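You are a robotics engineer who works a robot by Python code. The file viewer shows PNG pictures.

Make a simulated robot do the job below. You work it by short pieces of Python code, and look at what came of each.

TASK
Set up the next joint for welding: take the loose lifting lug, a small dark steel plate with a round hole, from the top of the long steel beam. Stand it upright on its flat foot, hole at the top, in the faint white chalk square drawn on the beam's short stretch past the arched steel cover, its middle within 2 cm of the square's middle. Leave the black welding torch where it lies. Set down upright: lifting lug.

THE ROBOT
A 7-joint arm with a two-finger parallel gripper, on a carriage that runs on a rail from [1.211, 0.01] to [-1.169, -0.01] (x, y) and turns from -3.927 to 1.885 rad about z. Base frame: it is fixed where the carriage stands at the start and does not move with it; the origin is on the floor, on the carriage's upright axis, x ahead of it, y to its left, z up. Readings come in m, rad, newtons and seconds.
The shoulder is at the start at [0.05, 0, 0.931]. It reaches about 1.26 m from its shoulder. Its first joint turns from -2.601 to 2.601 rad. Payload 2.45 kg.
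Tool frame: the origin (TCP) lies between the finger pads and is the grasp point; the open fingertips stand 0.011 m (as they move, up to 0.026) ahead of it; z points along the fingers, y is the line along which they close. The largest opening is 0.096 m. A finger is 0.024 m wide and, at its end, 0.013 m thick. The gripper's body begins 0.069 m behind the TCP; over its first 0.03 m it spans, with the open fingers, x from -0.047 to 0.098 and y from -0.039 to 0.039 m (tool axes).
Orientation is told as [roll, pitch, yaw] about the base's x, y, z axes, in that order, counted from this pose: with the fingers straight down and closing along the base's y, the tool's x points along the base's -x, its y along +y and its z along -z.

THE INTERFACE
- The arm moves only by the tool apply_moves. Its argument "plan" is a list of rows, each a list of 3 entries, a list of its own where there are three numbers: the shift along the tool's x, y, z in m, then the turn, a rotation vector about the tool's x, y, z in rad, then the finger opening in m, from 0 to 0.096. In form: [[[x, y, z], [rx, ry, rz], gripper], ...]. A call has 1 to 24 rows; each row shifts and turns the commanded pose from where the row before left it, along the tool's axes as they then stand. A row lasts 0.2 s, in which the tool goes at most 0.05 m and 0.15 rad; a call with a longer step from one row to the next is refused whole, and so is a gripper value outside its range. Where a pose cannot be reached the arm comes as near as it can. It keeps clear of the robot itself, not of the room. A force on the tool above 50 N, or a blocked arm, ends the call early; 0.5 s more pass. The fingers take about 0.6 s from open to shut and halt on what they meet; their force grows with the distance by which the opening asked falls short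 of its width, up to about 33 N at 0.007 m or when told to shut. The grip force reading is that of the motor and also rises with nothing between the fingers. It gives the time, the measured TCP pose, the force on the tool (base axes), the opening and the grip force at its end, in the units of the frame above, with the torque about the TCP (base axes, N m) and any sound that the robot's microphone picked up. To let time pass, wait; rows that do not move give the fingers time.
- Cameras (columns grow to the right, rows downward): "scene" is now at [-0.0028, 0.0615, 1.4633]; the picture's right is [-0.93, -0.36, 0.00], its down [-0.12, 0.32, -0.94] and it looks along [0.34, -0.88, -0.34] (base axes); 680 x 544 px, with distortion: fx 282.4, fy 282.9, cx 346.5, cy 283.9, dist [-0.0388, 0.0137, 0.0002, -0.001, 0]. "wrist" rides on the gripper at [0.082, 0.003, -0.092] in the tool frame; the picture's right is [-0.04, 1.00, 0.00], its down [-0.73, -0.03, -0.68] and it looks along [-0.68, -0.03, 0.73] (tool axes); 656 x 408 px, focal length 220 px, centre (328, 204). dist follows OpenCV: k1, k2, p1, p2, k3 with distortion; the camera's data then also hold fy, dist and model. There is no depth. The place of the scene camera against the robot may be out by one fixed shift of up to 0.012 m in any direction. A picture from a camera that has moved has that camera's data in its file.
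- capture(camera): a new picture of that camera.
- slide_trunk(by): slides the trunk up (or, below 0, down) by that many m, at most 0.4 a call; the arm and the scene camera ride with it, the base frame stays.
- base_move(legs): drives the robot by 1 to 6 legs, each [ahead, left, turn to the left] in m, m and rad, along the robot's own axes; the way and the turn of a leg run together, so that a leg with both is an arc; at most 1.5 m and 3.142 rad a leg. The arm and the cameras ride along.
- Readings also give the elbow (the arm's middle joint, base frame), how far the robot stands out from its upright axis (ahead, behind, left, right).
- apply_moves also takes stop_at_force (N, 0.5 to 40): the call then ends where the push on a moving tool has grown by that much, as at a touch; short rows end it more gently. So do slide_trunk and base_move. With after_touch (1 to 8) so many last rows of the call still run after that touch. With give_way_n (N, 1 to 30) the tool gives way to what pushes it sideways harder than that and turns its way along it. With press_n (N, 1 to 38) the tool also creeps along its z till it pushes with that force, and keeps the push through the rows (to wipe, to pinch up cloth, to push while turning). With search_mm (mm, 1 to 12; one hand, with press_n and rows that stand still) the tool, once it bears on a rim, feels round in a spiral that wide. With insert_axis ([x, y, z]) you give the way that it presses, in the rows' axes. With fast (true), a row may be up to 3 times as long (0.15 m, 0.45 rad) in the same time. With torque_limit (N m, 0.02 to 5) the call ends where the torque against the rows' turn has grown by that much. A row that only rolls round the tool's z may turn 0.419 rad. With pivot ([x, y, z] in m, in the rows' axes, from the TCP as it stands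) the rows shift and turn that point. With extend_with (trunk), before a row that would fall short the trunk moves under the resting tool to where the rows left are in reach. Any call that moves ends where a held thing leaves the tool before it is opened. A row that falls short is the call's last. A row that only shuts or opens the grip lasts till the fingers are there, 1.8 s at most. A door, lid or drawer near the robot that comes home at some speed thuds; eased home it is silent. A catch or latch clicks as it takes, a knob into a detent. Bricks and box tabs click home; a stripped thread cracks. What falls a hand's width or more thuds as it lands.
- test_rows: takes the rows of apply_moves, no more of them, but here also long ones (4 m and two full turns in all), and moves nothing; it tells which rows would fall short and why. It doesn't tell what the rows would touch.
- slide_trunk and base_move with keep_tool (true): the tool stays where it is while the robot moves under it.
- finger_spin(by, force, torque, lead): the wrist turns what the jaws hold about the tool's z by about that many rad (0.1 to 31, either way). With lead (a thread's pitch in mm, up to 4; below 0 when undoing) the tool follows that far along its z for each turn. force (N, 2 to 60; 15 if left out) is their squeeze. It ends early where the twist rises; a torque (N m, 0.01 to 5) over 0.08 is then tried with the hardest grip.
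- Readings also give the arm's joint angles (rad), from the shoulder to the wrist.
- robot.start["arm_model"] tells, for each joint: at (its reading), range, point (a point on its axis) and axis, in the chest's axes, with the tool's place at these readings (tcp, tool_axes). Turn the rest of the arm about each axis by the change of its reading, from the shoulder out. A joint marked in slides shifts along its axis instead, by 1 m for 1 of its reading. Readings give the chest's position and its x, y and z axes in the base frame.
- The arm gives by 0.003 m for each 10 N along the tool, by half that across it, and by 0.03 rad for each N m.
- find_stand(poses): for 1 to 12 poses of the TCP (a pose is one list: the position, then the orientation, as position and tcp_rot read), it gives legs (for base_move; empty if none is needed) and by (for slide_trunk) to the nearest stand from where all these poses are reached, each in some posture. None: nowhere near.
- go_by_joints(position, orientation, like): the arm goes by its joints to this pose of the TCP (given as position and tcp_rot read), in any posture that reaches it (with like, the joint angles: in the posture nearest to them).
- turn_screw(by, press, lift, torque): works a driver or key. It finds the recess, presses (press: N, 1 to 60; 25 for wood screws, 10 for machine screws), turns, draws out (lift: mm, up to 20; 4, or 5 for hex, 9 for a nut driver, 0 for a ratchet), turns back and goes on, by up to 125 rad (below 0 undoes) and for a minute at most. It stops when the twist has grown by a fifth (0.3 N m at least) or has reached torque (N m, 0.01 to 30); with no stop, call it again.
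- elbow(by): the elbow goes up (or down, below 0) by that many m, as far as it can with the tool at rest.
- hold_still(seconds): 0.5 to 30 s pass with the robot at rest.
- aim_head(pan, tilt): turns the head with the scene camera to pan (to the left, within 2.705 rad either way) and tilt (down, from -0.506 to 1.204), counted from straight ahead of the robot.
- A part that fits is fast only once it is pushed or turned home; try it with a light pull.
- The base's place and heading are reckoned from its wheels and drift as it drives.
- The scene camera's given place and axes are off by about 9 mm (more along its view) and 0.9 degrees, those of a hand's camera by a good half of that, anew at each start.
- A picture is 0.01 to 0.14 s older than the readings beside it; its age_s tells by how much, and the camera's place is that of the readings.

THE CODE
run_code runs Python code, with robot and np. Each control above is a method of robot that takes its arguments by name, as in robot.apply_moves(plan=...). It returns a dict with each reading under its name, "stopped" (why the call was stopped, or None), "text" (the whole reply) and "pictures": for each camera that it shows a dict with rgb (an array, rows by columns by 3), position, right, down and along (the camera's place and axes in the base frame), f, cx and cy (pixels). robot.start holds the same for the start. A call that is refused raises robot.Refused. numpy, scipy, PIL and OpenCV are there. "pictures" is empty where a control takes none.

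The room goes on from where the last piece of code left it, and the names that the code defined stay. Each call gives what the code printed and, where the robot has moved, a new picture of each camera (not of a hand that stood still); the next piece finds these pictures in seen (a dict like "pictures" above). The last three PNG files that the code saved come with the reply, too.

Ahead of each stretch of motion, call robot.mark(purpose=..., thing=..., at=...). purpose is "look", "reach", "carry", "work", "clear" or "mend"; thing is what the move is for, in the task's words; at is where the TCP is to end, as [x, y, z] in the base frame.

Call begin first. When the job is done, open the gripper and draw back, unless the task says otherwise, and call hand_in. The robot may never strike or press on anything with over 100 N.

Request:
begin()

```text
The code runs in /workdir/runs/start0.
t: 0.0
position: [0.6535, -0.0943, 0.9998]
tcp_rot: [0.001, -0.002, 0.0]
ft_force: [0.1, 0.0, 1.0]
wrist_torque: [-0.02, 0.01, -0.01]
opening: 0.0963
grip_force: 0.1
joint angles: [0.154, 2.009, 0.106, 0.106, 0.0, -2.009, -0.154]
elbow: [0.5607, -0.0796, 1.1751]
trunk travel left (down, up): [-0.436, 0.274]
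robot x, y, heading: [-0.0006, -0.0032, -0.001]
stands out: [1.422, 1.38, 0.22, 0.218]
chest position: [0.0015, 0.0004, 0.9314]
chest axes: [[1.0, 0.0, 0.0], [0.0, 1.0, 0.0], [0.0, 0.0, 1.0]]
head pan, tilt: [-1.201, 0.353]
at 0 s; pictures: scene, wrist
```

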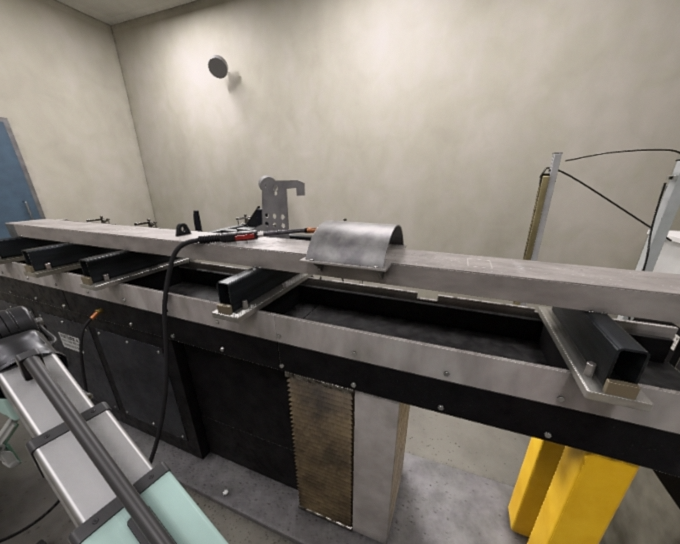

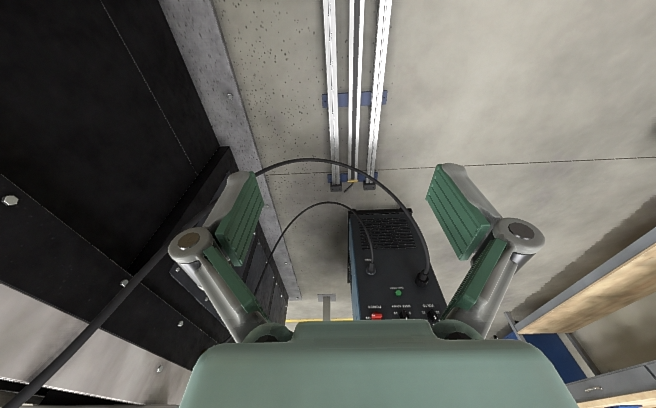

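```python
from PIL import Image
import cv2
s=robot.start
for k,v in s.items():
    if k!='pictures': print(k, v)
for c,p in s['pictures'].items():
    print(c,{k:v for k,v in p.items() if k!='rgb'})
im=Image.fromarray(s['pictures']['scene']['rgb'])
im.crop((140,170,340,290)).resize((1400,840),Image.LANCZOS).save('a.png')
im.crop((380,200,580,320)).resize((1400,840),Image.LANCZOS).save('b.png')
```

```text
stopped None
text t: 0.0
position: [0.6535, -0.0943, 0.9998]
tcp_rot: [0.001, -0.002, 0.0]
ft_force: [0.1, 0.0, 1.0]
wrist_torque: [-0.02, 0.01, -0.01]
opening: 0.0963
grip_force: 0.1
joint angles: [0.154, 2.009, 0.106, 0.106, 0.0, -2.009, -0.154]
elbow: [0.5607, -0.0796, 1.1751]
trunk travel left (down, up): [-0.436, 0.274]
robot x, y, heading: [-0.0006, -0.0032, -0.001]
stands out: [1.422, 1.38, 0.22, 0.218]
chest position: [0.0015, 0.0004, 0.9314]
chest axes: [[1.0, 0.0, 0.0], [0.0, 1.0, 0.0], [0.0, 0.0, 1.0]]
head pan, tilt: [-1.201, 0.353]
t 0.0
position [0.6535, -0.0943, 0.9998]
tcp_rot [0.001, -0.002, 0.0]
ft_force [0.1, 0.0, 1.0]
wrist_torque [-0.02, 0.01, -0.01]
opening 0.0963
grip_force 0.1
joint angles [0.154, 2.009, 0.106, 0.106, 0.0, -2.009, -0.154]
elbow [0.5607, -0.0796, 1.1751]
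trunk travel left (down, up) [-0.436, 0.274]
robot x, y, heading [-0.0006, -0.0032, -0.001]
stands out [1.422, 1.38, 0.22, 0.218]
chest position [0.0015, 0.0004, 0.9314]
chest axes [[1.0, 0.0, 0.0], [0.0, 1.0, 0.0], [0.0, 0.0, 1.0]]
head pan, tilt [-1.201, 0.353]
arm_model {'at': [0.15376, 2.0087, 0.10681, 0.10681, 0.0, -2.0087, -0.15359], 'range': [[-2.56563, 2.56563], [0.66323, 2.40855], [0.0, 0.29671], [0.0, 0.29671], [-2.86234, 2.86234], [-2.00713, 2.00713], [-3.00197, 3.00197]], 'point': [[0.05, 0.0, -0.13], [0.05, 0.0, 0.0], [0.4499, -0.0619, 0.1895], [0.5633, -0.0795, 0.2432], [0.5633, -0.0795, 0.2432], [0.6528, -0.0934, 0.2856], [0.6528, -0.0934, 0.2206]], 'axis': [[0.0, 0.0, -1.0], [-0.1531, -0.9882, 0.0], [0.895, -0.1386, 0.4241], [0.895, -0.1386, 0.4241], [0.895, -0.1386, 0.4241], [-0.1531, -0.9882, 0.0], [0.0, 0.0, -1.0]], 'slides': [False, False, True, True, False, False, False], 'tcp': [0.6528, -0.0934, 0.069], 'tool_axes': [[-1.0, 0.0001, 0.0], [0.0001, 1.0, 0.0], [0.0, 0.0, -1.0]]}
scene {'position': array([-0.0028,  0.0615,  1.4633]), 'right': array([-0.9322, -0.362 ,  0.    ]), 'down': array([-0.1247,  0.3211, -0.9388]), 'along': array([ 0.3399, -0.8751, -0.3445]), 'f': 282.4, 'cx': 346.5, 'cy': 283.9, 'fy': 282.9, 'dist': array([-0.0388,  0.0137,  0.0002, -0.001 ,  0.    ]), 'model': 'radial', 'age_s': 0.025}
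wrist {'position': array([ 0.5725, -0.0887,  1.0932]), 'right': array([0.0396, 0.9992, 0.    ]), 'down': array([ 0.7349, -0.0291,  0.6776]), 'along': array([ 0.677 , -0.0269, -0.7355]), 'f': 219.5, 'cx': 328.0, 'cy': 204.0, 'age_s': 0.032}
at 0 s; pictures: a.png, b.png
```

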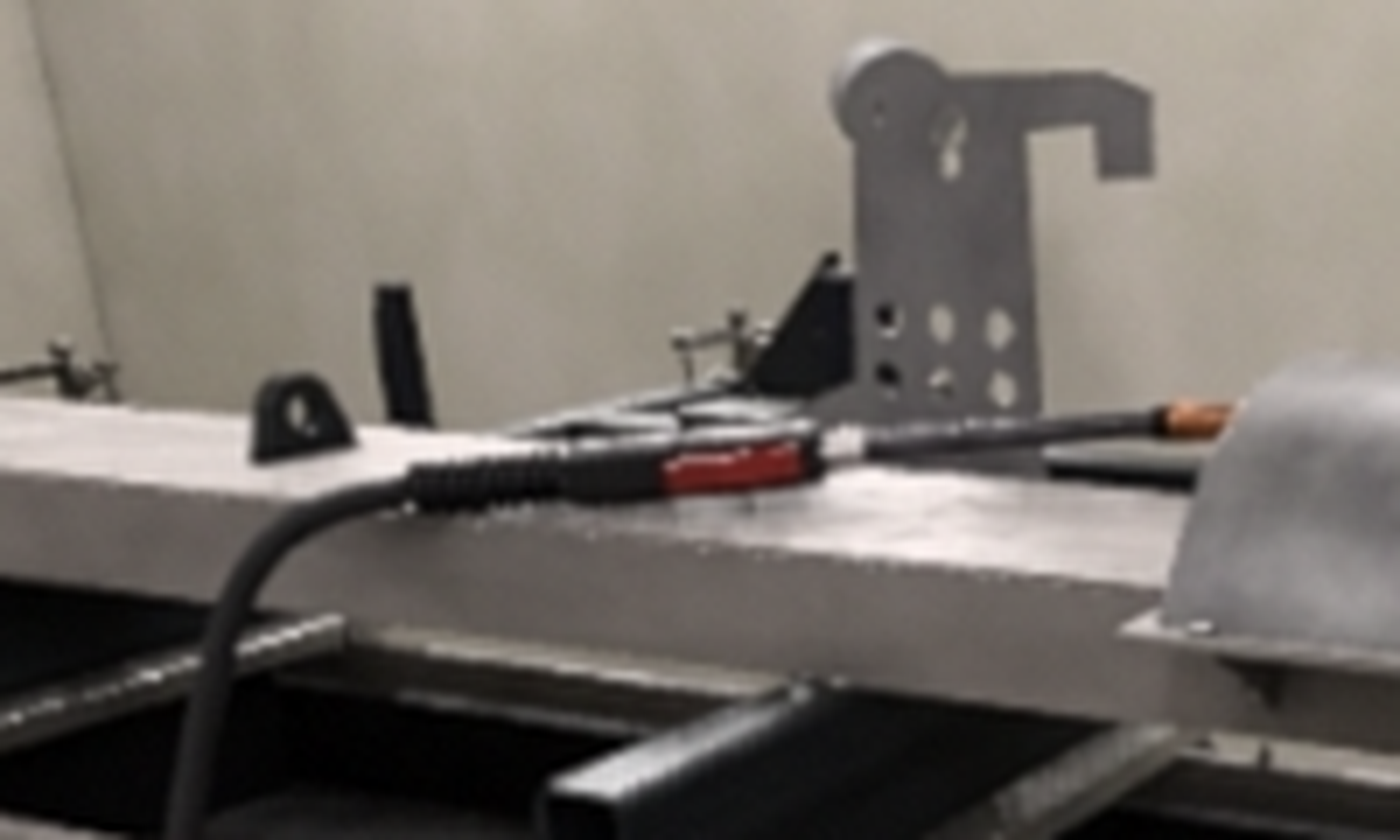

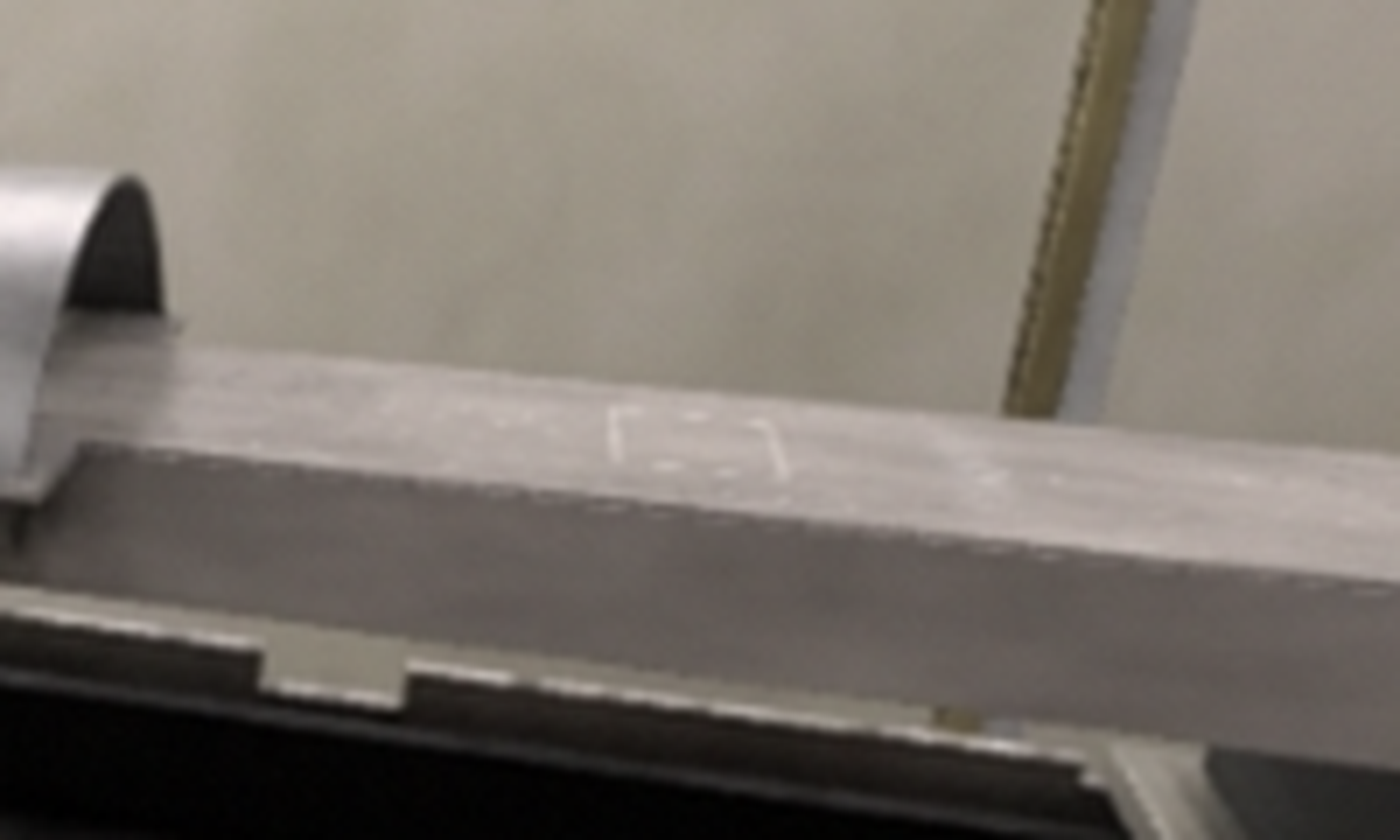

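```python
def ray(p,u,v):
    K=np.array([[p['f'],0,p['cx']],[0,p.get('fy',p['f']),p['cy']],[0,0,1.]])
    d=np.array(p.get('dist',np.zeros(5)),float)
    x,y=cv2.undistortPoints(np.array([[[u,v]]],float),K,d)[0,0]
    r=x*np.array(p['right'])+y*np.array(p['down'])+np.array(p['along'])
    return np.array(p['position']),r/np.linalg.norm(r)
def proj(p,X):
    K=np.array([[p['f'],0,p['cx']],[0,p.get('fy',p['f']),p['cy']],[0,0,1.]])
    d=np.array(p.get('dist',np.zeros(5)),float)
    R=np.array([p['right'],p['down'],p['along']])
    Xc=(np.atleast_2d(X)-p['position'])@R.T
    return cv2.projectPoints(Xc,np.zeros(3),np.zeros(3),K,d)[0][:,0]
def onz(p,u,v,z):
    o,r=ray(p,u,v); return o+r*(z-o[2])/r[2]
def tri(rs):
    A=np.zeros((3,3));b=np.zeros(3)
    for o,r in rs:
        M=np.eye(3)-np.outer(r,r);A+=M;b+=M@o
    X=np.linalg.solve(A,b)
    return X,[np.linalg.norm(np.cross(X-o,r)) for o,r in rs]
def crop(p,box,k,name):
    im=Image.fromarray(p['rgb']).crop(box)
    im.resize((im.width*k,im.height*k),Image.BICUBIC).save(name)
P0=s['pictures']['scene']
np.set_printoptions(precision=4,suppress=True)
pts={'lugfoot':(140+305/7-.5,170+455/7-.5),'sq':(380+697/7-.5,200+443/7-.5),'near1':(380+700/7-.5,200+510/7-.5),'far1':(380+700/7-.5,200+390/7-.5),'near2':(140+700/7-.5,170+540/7-.5),'near3':(140,170+470/7-.5),'far3':(140,170+400/7-.5)}
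for z in (1.1,1.15,1.2,1.25):
    print(z)
    for k,(u,v) in pts.items(): print('  ',k,onz(P0,u,v,z))
crop(P0,(0,0,680,544),2,'a.png')
```

```text
1.1
   lugfoot [ 1.8429 -1.4033  1.1   ]
   sq [-0.1257 -1.3598  1.1   ]
   near1 [-0.1195 -1.1984  1.1   ]
   far1 [-0.1356 -1.5186  1.1   ]
   near2 [ 1.1709 -1.2252  1.1   ]
   near3 [ 2.067  -1.2365  1.1   ]
   far3 [ 2.5414 -1.5545  1.1   ]
1.15
   lugfoot [ 1.5889 -1.2017  1.15  ]
   sq [-0.1088 -1.1642  1.15  ]
   near1 [-0.1034 -1.025   1.15  ]
   far1 [-0.1173 -1.3011  1.15  ]
   near2 [ 1.0094 -1.0481  1.15  ]
   near3 [ 1.7822 -1.0579  1.15  ]
   far3 [ 2.1912 -1.3321  1.15  ]
1.2
   lugfoot [ 1.3349 -1.0001  1.2   ]
   sq [-0.0919 -0.9686  1.2   ]
   near1 [-0.0874 -0.8516  1.2   ]
   far1 [-0.099  -1.0837  1.2   ]
   near2 [ 0.8478 -0.871   1.2   ]
   near3 [ 1.4973 -0.8792  1.2   ]
   far3 [ 1.8411 -1.1097  1.2   ]
1.25
   lugfoot [ 1.0809 -0.7985  1.25  ]
   sq [-0.0749 -0.773   1.25  ]
   near1 [-0.0713 -0.6782  1.25  ]
   far1 [-0.0807 -0.8662  1.25  ]
   near2 [ 0.6863 -0.6939  1.25  ]
   near3 [ 1.2124 -0.7006  1.25  ]
   far3 [ 1.4909 -0.8873  1.25  ]
at 0 s; pictures: a.png
```

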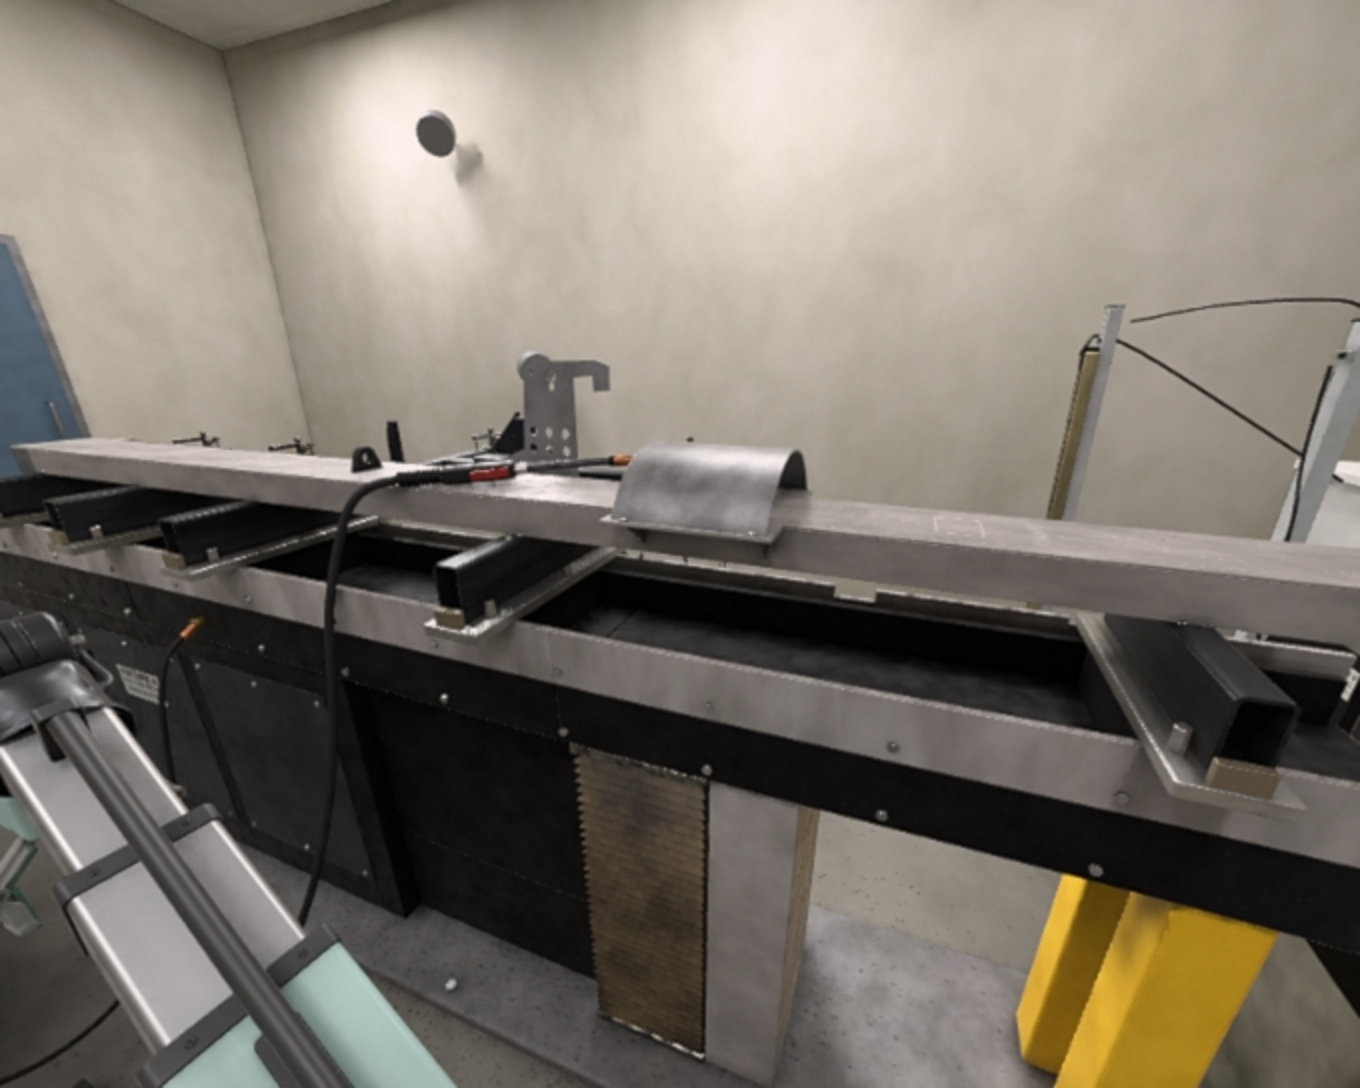

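```python
robot.mark(purpose="reach",thing="lifting lug",at=[0.6535,-0.0943,1.26])
r=robot.slide_trunk(by=0.26)
print(r['text'])
P1=robot.capture(camera='scene')['pictures']['scene']
print({k:v for k,v in P1.items() if k!='rgb'})
crop(P1,(0,0,680,544),2,'a.png')
```

```text
t: 3.6
position: [0.6527, -0.0932, 1.2591]
tcp_rot: [0.001, -0.002, 0.0]
ft_force: [0.1, -1.0, -0.2]
wrist_torque: [0.02, 0.0, -0.01]
opening: 0.0963
grip_force: 0.0
joint angles: [0.154, 2.011, 0.106, 0.106, 0.0, -2.009, -0.154]
elbow: [0.565, -0.0791, 1.4315]
trunk travel left (down, up): [-0.696, 0.014]
robot x, y, heading: [-0.0006, -0.0032, -0.001]
stands out: [1.422, 1.38, 0.22, 0.219]
chest position: [-0.001, -0.0003, 1.1895]
chest axes: [[1.0, 0.0, 0.0], [0.0, 1.0, 0.0], [0.0, 0.0, 1.0]]
head pan, tilt: [-1.201, 0.353]
{'position': array([-0.0029,  0.0615,  1.7217]), 'right': array([-0.9322, -0.362 ,  0.    ]), 'down': array([-0.1247,  0.3211, -0.9388]), 'along': array([ 0.3399, -0.8751, -0.3445]), 'f': 282.4, 'cx': 346.5, 'cy': 283.9, 'fy': 282.9, 'dist': array([-0.0388,  0.0137,  0.0002, -0.001 ,  0.    ]), 'model': 'radial', 'age_s': 0.022}
at 4 s; pictures: scene, wrist, a.png
```

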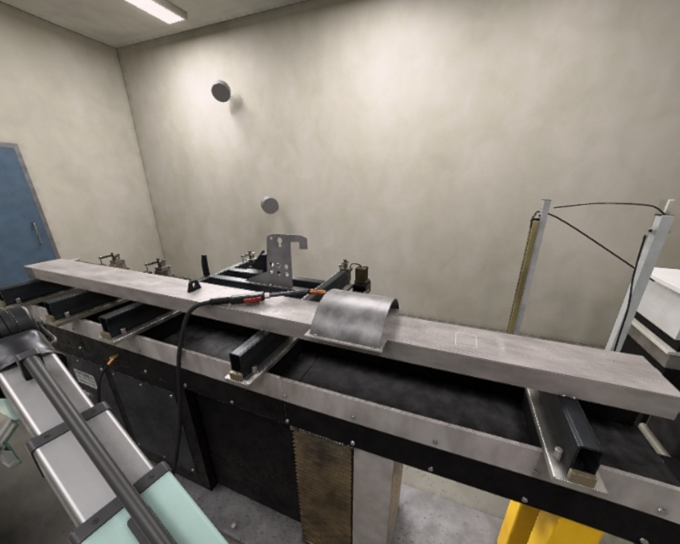

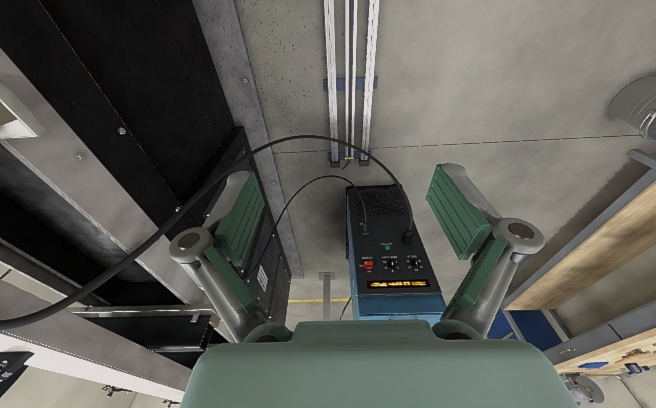

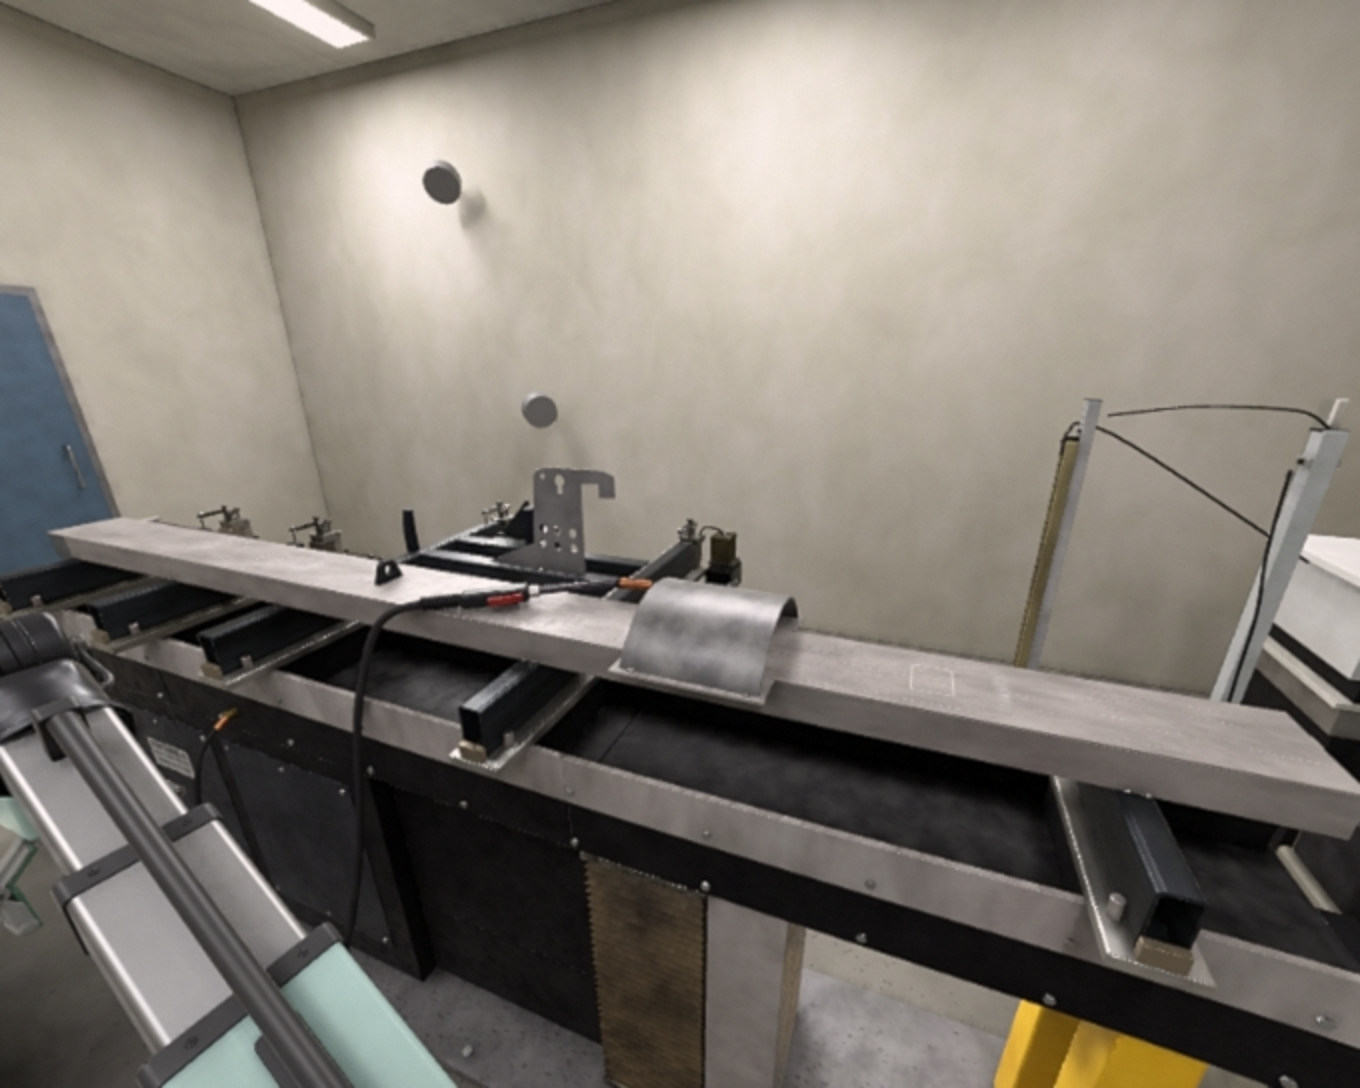

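```python
def avg(cam,n=8):
    ps=[robot.capture(camera=cam)['pictures'][cam] for _ in range(n)]
    p=dict(ps[-1]);p['rgb']=np.mean([q['rgb'] for q in ps],0).round().astype(np.uint8);return p
P1=avg('scene')
crop(P1,(170,265,230,310),20,'a.png')
crop(P1,(435,315,495,360),20,'b.png')
crop(P0,(160,210,220,255),20,'c.png')
```

```text
at 4 s; pictures: a.png, b.png, c.png
```

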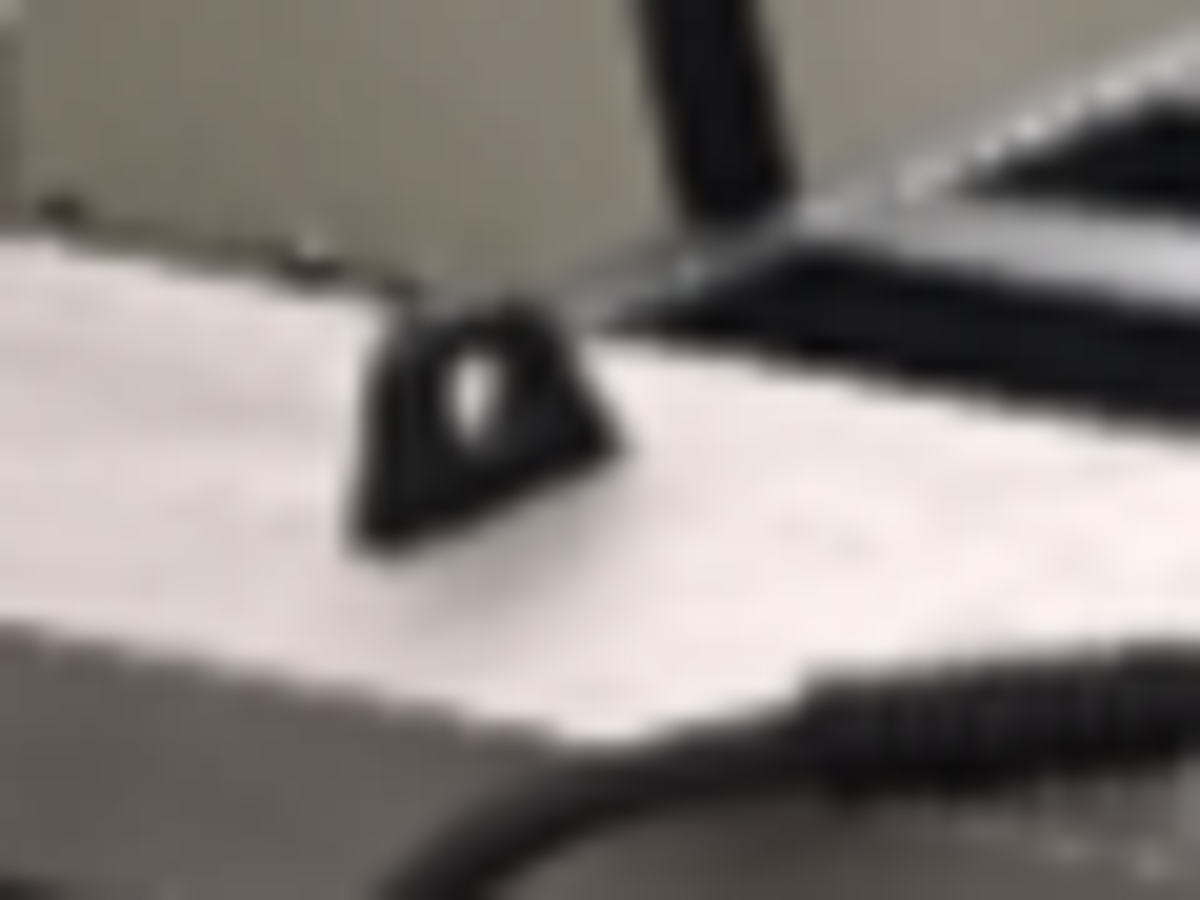

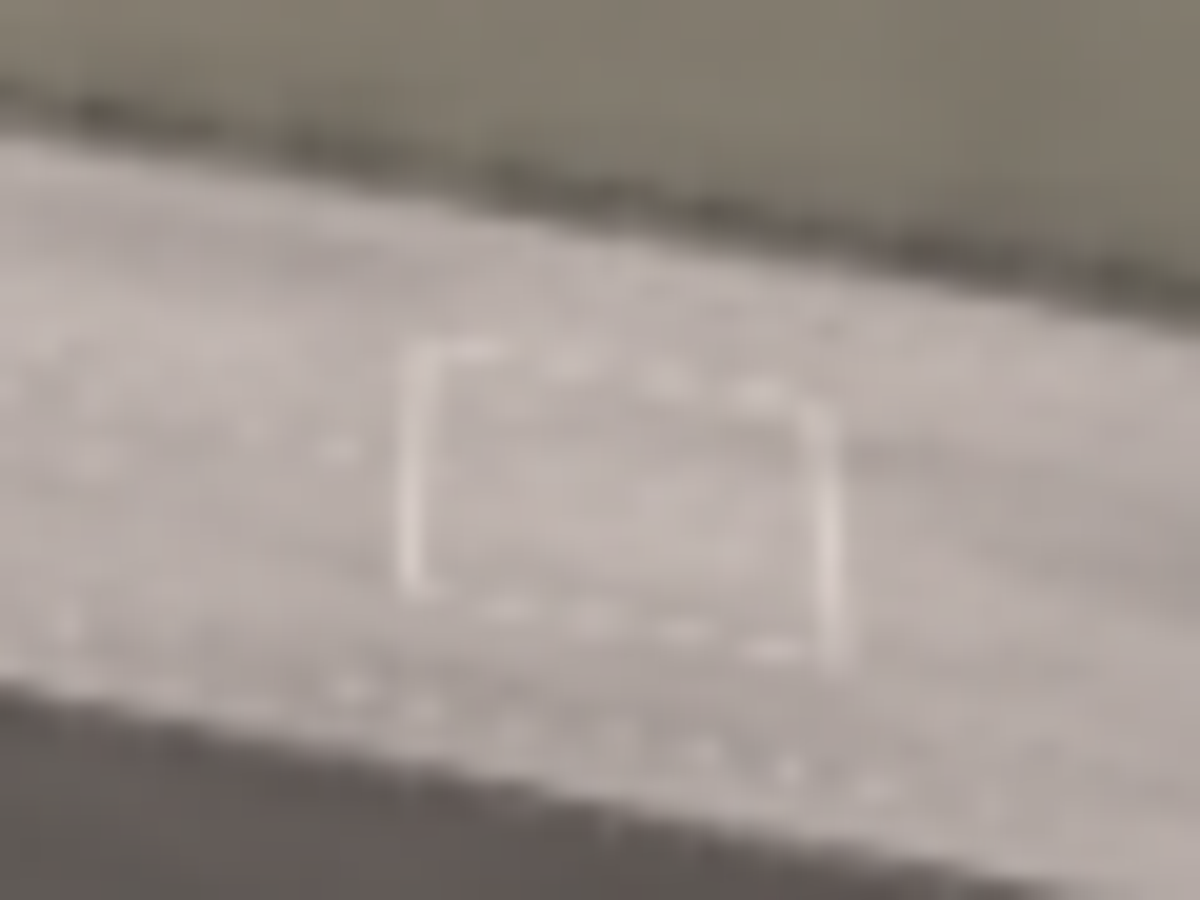

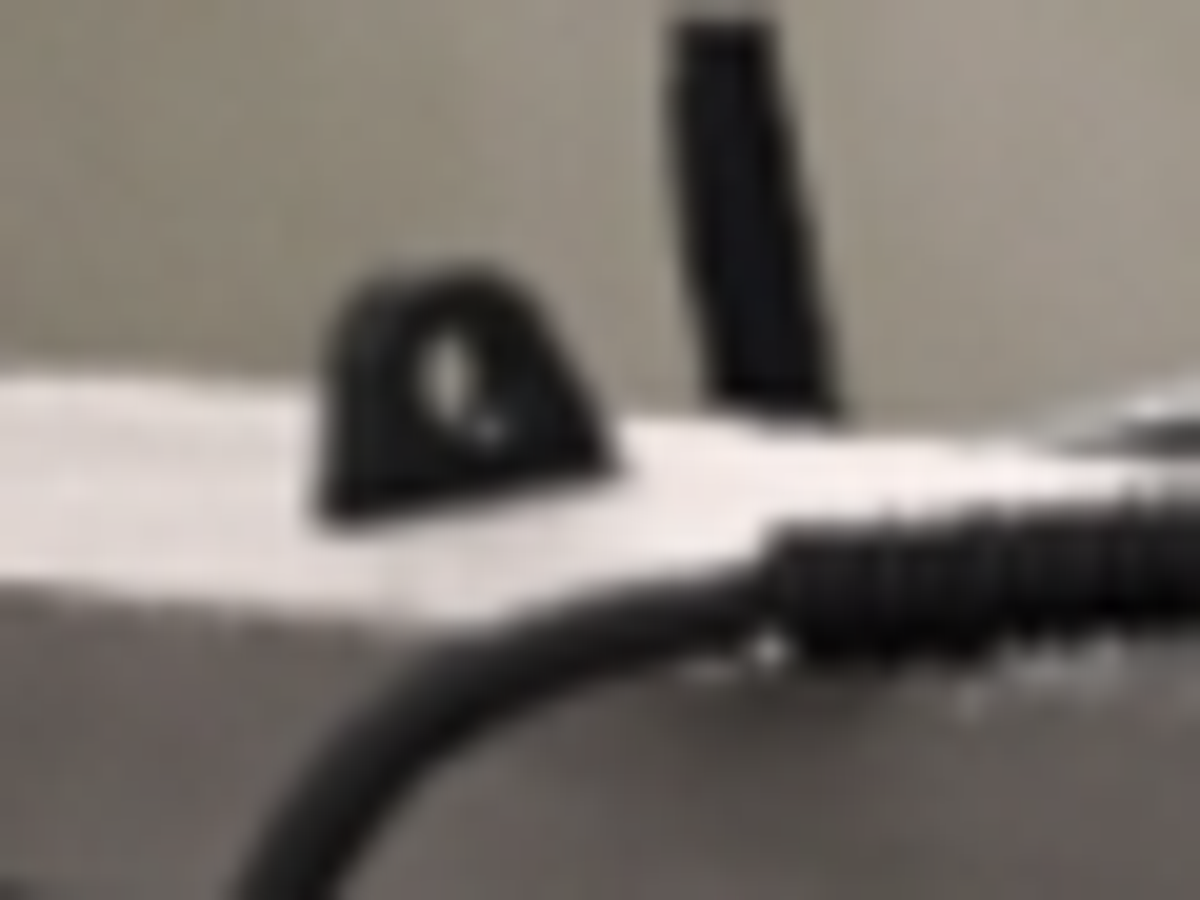

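```python
def px(x0,y0,k,a,b): return (x0+a/k-.5,y0+b/k-.5)
m={'lug near':(px(160,210,20,350,532),px(170,265,20,392,558)),
'lug far':(px(160,210,20,630,474),px(170,265,20,632,452)),
'lug hole':(px(160,210,20,447,378),px(170,265,20,473,395)),
'lug top':(px(160,210,20,450,262),px(170,265,20,490,298)),
'sq FL':(px(380,200,7,612,408),px(435,315,20,422,345)),
'sq FR':(px(380,200,7,770,424),px(435,315,20,820,405)),
'sq NR':(px(380,200,7,786,478),px(435,315,20,836,660)),
'sq NL':(px(380,200,7,617,461),px(435,315,20,410,592)),
'cover top R':(px(0,0,2,798,450),px(0,0,2,790,597)),
'cover flange':(px(0,0,2,601,520),px(0,0,2,611,668)),
'torch tip':(px(0,0,2,616,460),px(0,0,2,619,583)),
'torch rear':(px(0,0,2,398,480),px(0,0,2,421,603)),
'bracket top':(px(0,0,2,609,366),px(0,0,2,614,476)),
'tube end':(px(0,0,2,438,566),px(0,0,2,460,711)),
'tube2 end':(px(0,0,2,1238,700),px(0,0,2,1155,895)),
'post':(px(0,0,2,392,422),px(0,0,2,407,511)),
}
for k,(a,b) in m.items(): print(k,*tri([ray(P0,*a),ray(P1,*b)]))
```

```text
lug near [ 1.0983 -0.7836  1.2448] [np.float64(0.001338709259815636), np.float64(0.001338709259815589)]
lug far [ 1.1018 -0.8565  1.2446] [np.float64(0.00025814391379910855), np.float64(0.0002581439137992671)]
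lug hole [ 1.1047 -0.8183  1.2718] [np.float64(0.0008884778793854019), np.float64(0.0008884778793851862)]
lug top [ 1.0924 -0.8162  1.2976] [np.float64(0.002155156861882448), np.float64(0.00215515686188253)]
sq FL [-0.0452 -0.8538  1.2414] [np.float64(0.00016947028068467598), np.float64(0.00016947028068469658)]
sq FR [-0.1095 -0.8608  1.239 ] [np.float64(0.0007812091289441149), np.float64(0.000781209128944128)]
sq NR [-0.1094 -0.7818  1.237 ] [np.float64(0.0008719502349677117), np.float64(0.0008719502349676929)]
sq NL [-0.046  -0.7762  1.2386] [np.float64(0.0006254302588845951), np.float64(0.0006254302588846305)]
cover top R [ 0.1735 -0.8617  1.3292] [np.float64(0.0009470297885528152), np.float64(0.0009470297885528165)]
cover flange [ 0.4327 -0.6689  1.2353] [np.float64(0.001123356664142734), np.float64(0.0011233566641426144)]
torch tip [ 0.5439 -0.9165  1.2827] [np.float64(0.0028170097904607915), np.float64(0.00281700979046084)]
torch rear [ 0.9168 -0.732   1.2521] [np.float64(0.0009655358271796464), np.float64(0.0009655358271796251)]
bracket top [ 0.6868 -1.166   1.4553] [np.float64(0.00013999131746289086), np.float64(0.0001399913174627093)]
tube end [ 0.6534 -0.546   1.1727] [np.float64(0.0017884955564444885), np.float64(0.0017884955564443784)]
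tube2 end [-0.3252 -0.5506  1.1634] [np.float64(0.0020112805338704655), np.float64(0.0020112805338703744)]
post [ 1.3824 -1.145   1.3083] [np.float64(0.0004724766469871679), np.float64(0.0004724766469869894)]
at 4 s; pictures: none, as the robot has not moved
```

```python
W0=s['pictures']['wrist'];W1=seen['wrist']
print(W1['position'])
crop(W0,(150,60,480,330),4,'a.png');crop(W1,(150,60,480,330),4,'b.png')
print('plug',*tri([ray(W0,422,278),ray(W1,407,236)]))
print('rail end',*tri([ray(W0,336,188),ray(W1,334,164)]))
print('welder top',*tri([ray(W0,377,317),ray(W1,368,264)]))
# cable by epipolar match
c0=np.array([(100,320),(140,276),(200,214),(260,173),(280,163),(305,159),(330,162),(352,168),(380,182),(400,202),(415,228),(425,255)],float)
c1=np.array([(0,325),(50,310),(100,281),(150,238),(178,210),(220,173),(260,147),(280,139),(302,136),(330,140),(352,148),(380,166),(400,192),(408,225)],float)
def dens(c,n=40): return np.concatenate([np.linspace(c[i],c[i+1],n) for i in range(len(c)-1)])
d1=dens(c1)
for q in c0:
    res=[tri([ray(W0,*q),ray(W1,*w)]) for w in d1]
    res=[x for x in res if 0<x[0][2]<1.3 and x[0][0]>0.6]
    if res:
        b=min(res,key=lambda x:x[1][0]);print(q,b[0],round(b[1][0],4))
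```

```text
[ 0.5713 -0.0889  1.3515]
plug [1.5734 0.3255 0.5546] [np.float64(0.0014079401081690736), np.float64(0.0014079401081688735)]
rail end [ 1.3825 -0.0766  0.0761] [np.float64(0.0029830429574610852), np.float64(0.0029830429574610896)]
welder top [1.5779 0.081  0.728 ] [np.float64(0.0014923530344810696), np.float64(0.0014923530344811298)]
[100. 320.] [ 0.9321 -0.468   0.9607] 0.0
[140. 276.] [ 0.9666 -0.4862  0.8645] 0.0001
[200. 214.] [ 1.0531 -0.5162  0.6004] 0.0003
[260. 173.] [ 1.0599 -0.377   0.3712] 0.0004
[280. 163.] [ 1.1296 -0.3403  0.189 ] 0.0001
[305. 159.] [ 1.1871 -0.2355  0.0644] 0.0011
[330. 162.] [ 1.2223 -0.1024  0.0458] 0.0011
[352. 168.] [1.296  0.021  0.0017] 0.0027
[380. 182.] [1.4039 0.1918 0.0076] 0.0078
[400. 202.] [1.5751 0.3475 0.0077] 0.0052
[415. 228.] [1.3451 0.2743 0.4331] 0.0025
[425. 255.] [1.0677 0.1435 0.7627] 0.0011
at 4 s; pictures: a.png, b.png
```

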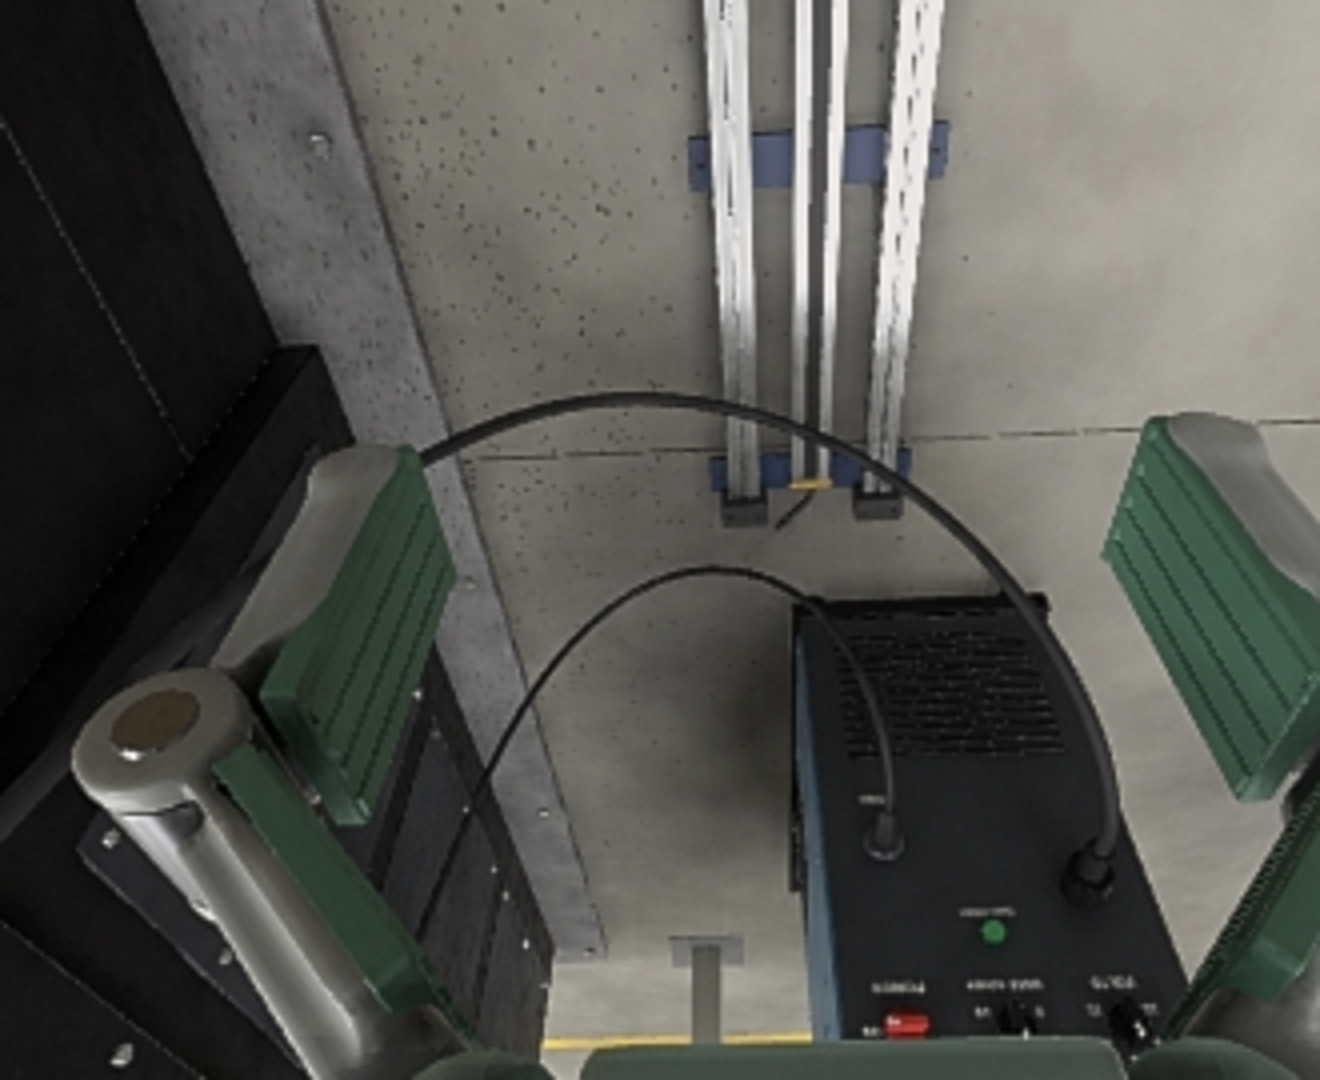

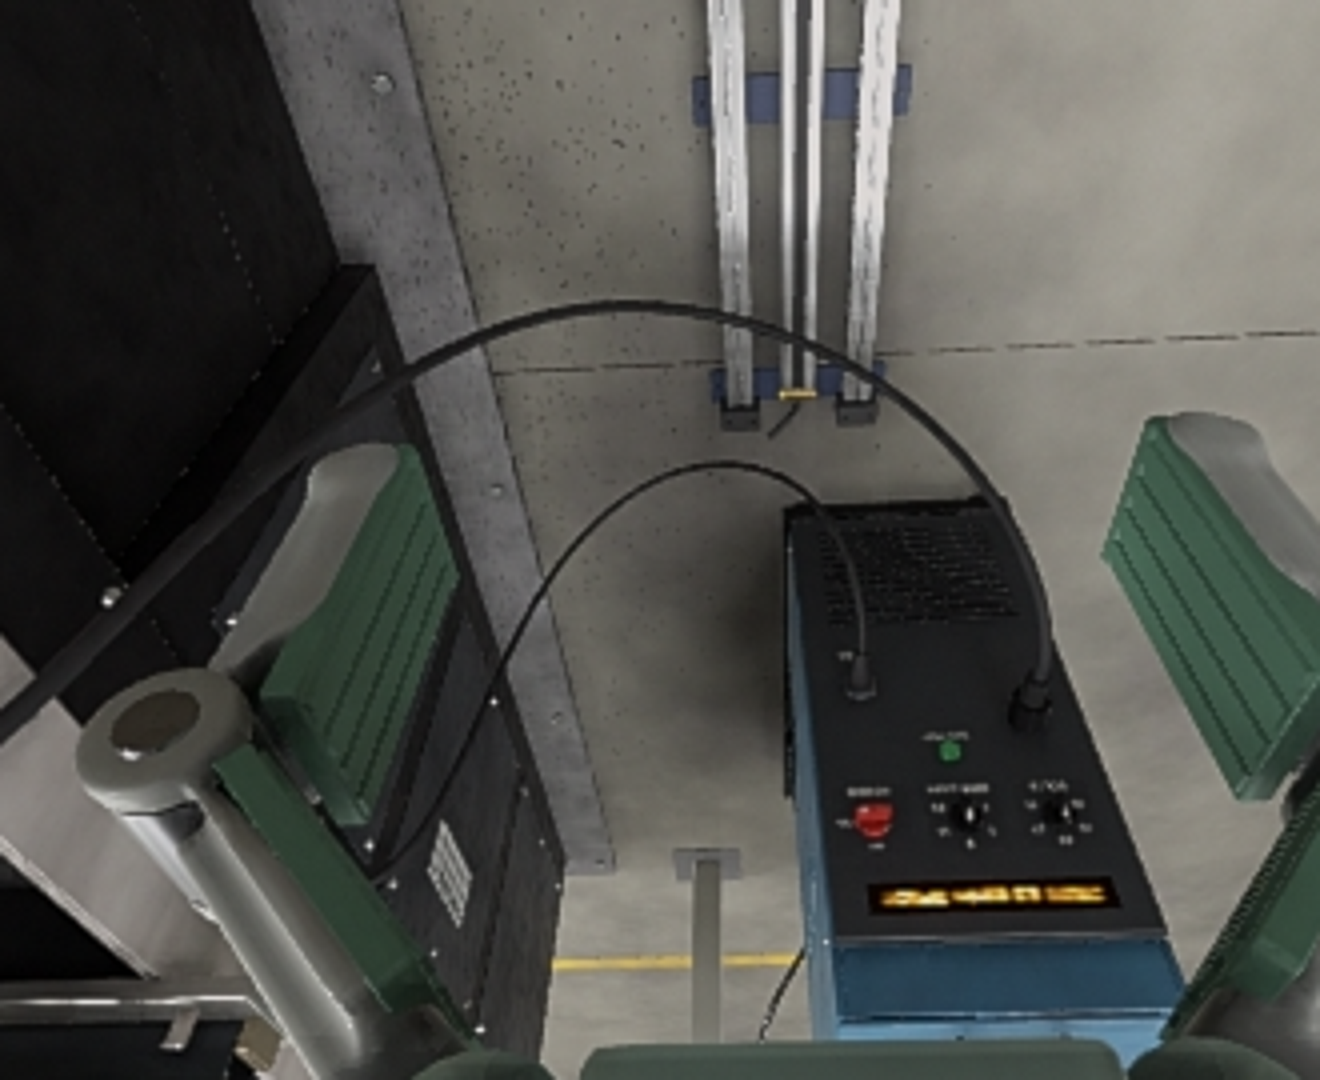

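```python
from scipy.spatial.transform import Rotation as Ro, Slerp
R0=np.diag([-1.,1,-1])
def Rof(rpy): return Ro.from_euler('xyz',rpy).as_matrix()@R0
def rpyof(R): return Ro.from_matrix(R@R0.T).as_euler('xyz')
def Rg(tilt,yaw=0.):
    R=np.array([[0,np.cos(tilt),-np.sin(tilt)],[1,0,0],[0,-np.sin(tilt),-np.cos(tilt)]]).T
    return Ro.from_euler('z',yaw).as_matrix()@R
def rows(p,R,poses):
    out=[]
    for q,Q,g in poses:
        out.append([(R.T@(np.array(q)-p)).tolist(),Ro.from_matrix(R.T@Q).as_rotvec().tolist(),float(g)])
        p,R=np.array(q),Q
    return out
def cur(r): return np.array(r['position']),Rof(r['tcp_rot'])
def mx(pl): return max(np.linalg.norm(a[0]) for a in pl),max(np.linalg.norm(a[1]) for a in pl)
p,R=cur(r)
TILT=np.radians(15)
goal=np.array([0.30,-0.755,1.44]);sh=np.array([0.05,0,0])
a0,a1=np.arctan2(p[1],p[0]-.05),np.arctan2(goal[1],goal[0]-.05)
r0,r1=np.hypot(p[1],p[0]-.05),np.hypot(goal[1],goal[0]-.05)
N=22;poses=[]
w=np.minimum(1,np.minimum(np.arange(1,N+1),np.arange(N,0,-1))/2.5);T=np.cumsum(w)/w.sum()
for t in T:
    e=1-(1-t)**1.6
    a=a0+(a1-a0)*t;rr=r0+(r1-r0)*e
    q=np.array([.05+rr*np.cos(a),rr*np.sin(a),p[2]+(goal[2]-p[2])*e])
    poses.append((q,Rg(TILT*(1-(1-t)**2.2),np.pi/2*(1-t)),0.096-0.026*t))
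plan=rows(p,R,poses);print(mx(plan))
print(robot.test_rows(plan=plan)['text'])
```

```text
(np.float64(0.04283453273289747), np.float64(0.0810899411408568))
every row is in reach
at 4 s; pictures: scene, wrist
```

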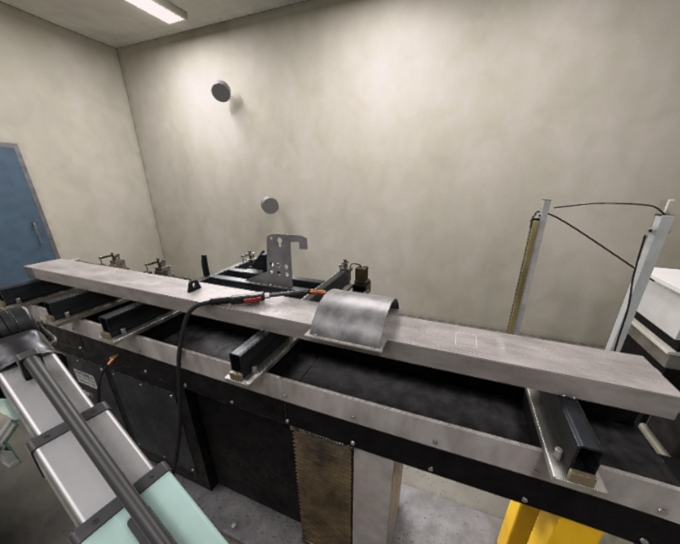

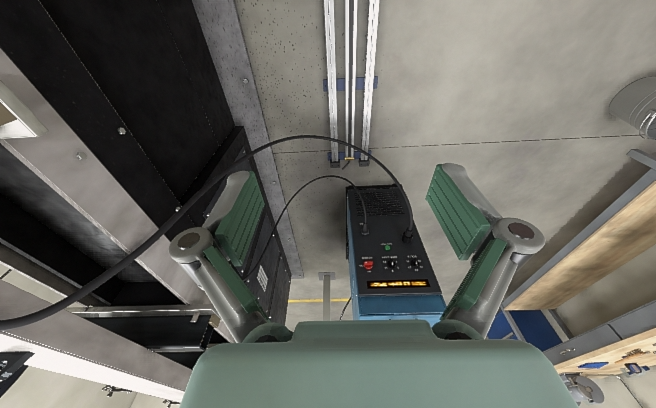

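```python
robot.mark(purpose="reach",thing="lifting lug",at=[1.10,-0.755,1.44])
r=robot.apply_moves(plan=plan)
print(r['text'])
PA=r['pictures']
if r['stopped'] is None and np.linalg.norm(np.array(r['position'])-goal)<0.02:
    r=robot.base_move(legs=[[0.8,0,0]])
    print(r['text'])
Image.fromarray(PA['wrist']['rgb']).save('a.png')
```

```text
t: 8.8
position: [0.3021, -0.7543, 1.4408]
tcp_rot: [-0.005, -0.261, -1.57]
ft_force: [0.2, -0.1, -0.5]
wrist_torque: [0.01, 0.02, 0.0]
opening: 0.0695
grip_force: 0.1
joint angles: [1.223, 2.126, 0.208, 0.208, -0.098, -1.88, 0.307]
elbow: [0.2737, -0.6179, 1.595]
joints allow a turn about the tool's z of: [2.618, -3.316]
trunk travel left (down, up): [-0.696, 0.014]
robot x, y, heading: [-0.0006, -0.0032, -0.001]
stands out: [1.422, 1.38, 0.22, 0.779]
chest position: [-0.001, -0.0003, 1.1895]
chest axes: [[1.0, 0.0, 0.0], [0.0, 1.0, 0.0], [0.0, 0.0, 1.0]]
head pan, tilt: [-1.201, 0.353]
t: 13.2
position: [1.1142, -0.7441, 1.4406]
tcp_rot: [-0.006, -0.263, -1.562]
ft_force: [-1.0, -0.3, 0.6]
wrist_torque: [-0.02, -0.01, 0.04]
opening: 0.0699
grip_force: 0.1
joint angles: [1.223, 2.126, 0.208, 0.208, -0.098, -1.88, 0.305]
elbow: [1.0851, -0.6119, 1.5989]
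trunk travel left (down, up): [-0.694, 0.016]
robot x, y, heading: [0.807, 0.0078, 0.007]
stands out: [0.615, 2.186, 0.22, 0.779]
chest position: [0.8059, 0.0069, 1.1892]
chest axes: [[1.0, 0.0071, 0.0002], [-0.0071, 1.0, 0.0], [-0.0002, 0.0, 1.0]]
head pan, tilt: [-1.201, 0.353]
Traceback (most recent call last):
  File "code8", line 9, in <module>
    Image.fromarray(PA['wrist']['rgb']).save('a.png')
                    ~~^^^^^^^^^
KeyError: 'wrist'
at 13 s; pictures: scene, wrist
```

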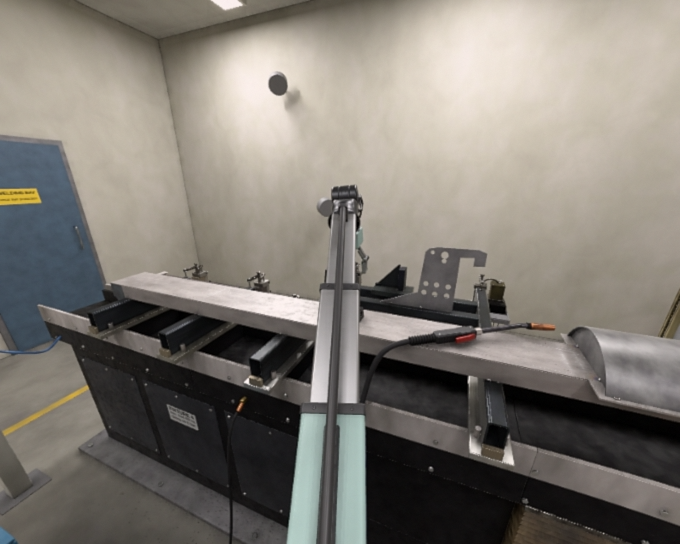

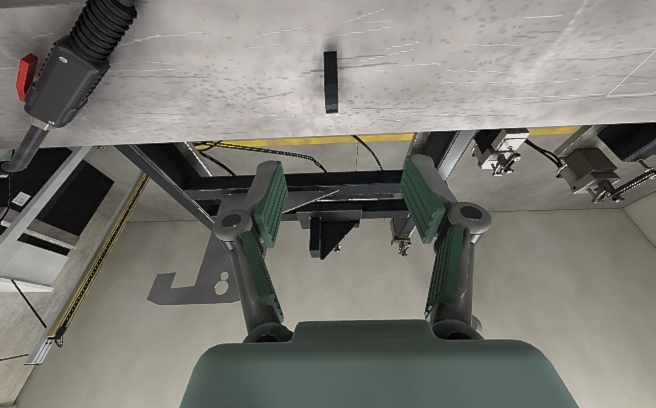

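```python
W2=avg('wrist',4);P2=avg('scene',4)
print({k:v for k,v in W2.items() if k!='rgb'})
def cropg(p,box,k,name,g=0.6):
    im=Image.fromarray((255*(p['rgb']/255.)**g).astype(np.uint8)).crop(box)
    im.resize((im.width*k,im.height*k),Image.BICUBIC).save(name)
cropg(W2,(295,40,370,125),12,'a.png')
crop(W2,(0,0,656,220),2,'b.png')
crop(P2,(90,250,420,390),4,'c.png')
```

```text
{'position': array([ 1.1167, -0.6409,  1.5092]), 'right': array([ 0.9995, -0.0316,  0.004 ]), 'down': array([-0.0202, -0.5323,  0.8463]), 'along': array([-0.0245, -0.846 , -0.5326]), 'f': 219.5, 'cx': 328.0, 'cy': 204.0, 'age_s': 0.045}
at 13 s; pictures: a.png, b.png, c.png
```

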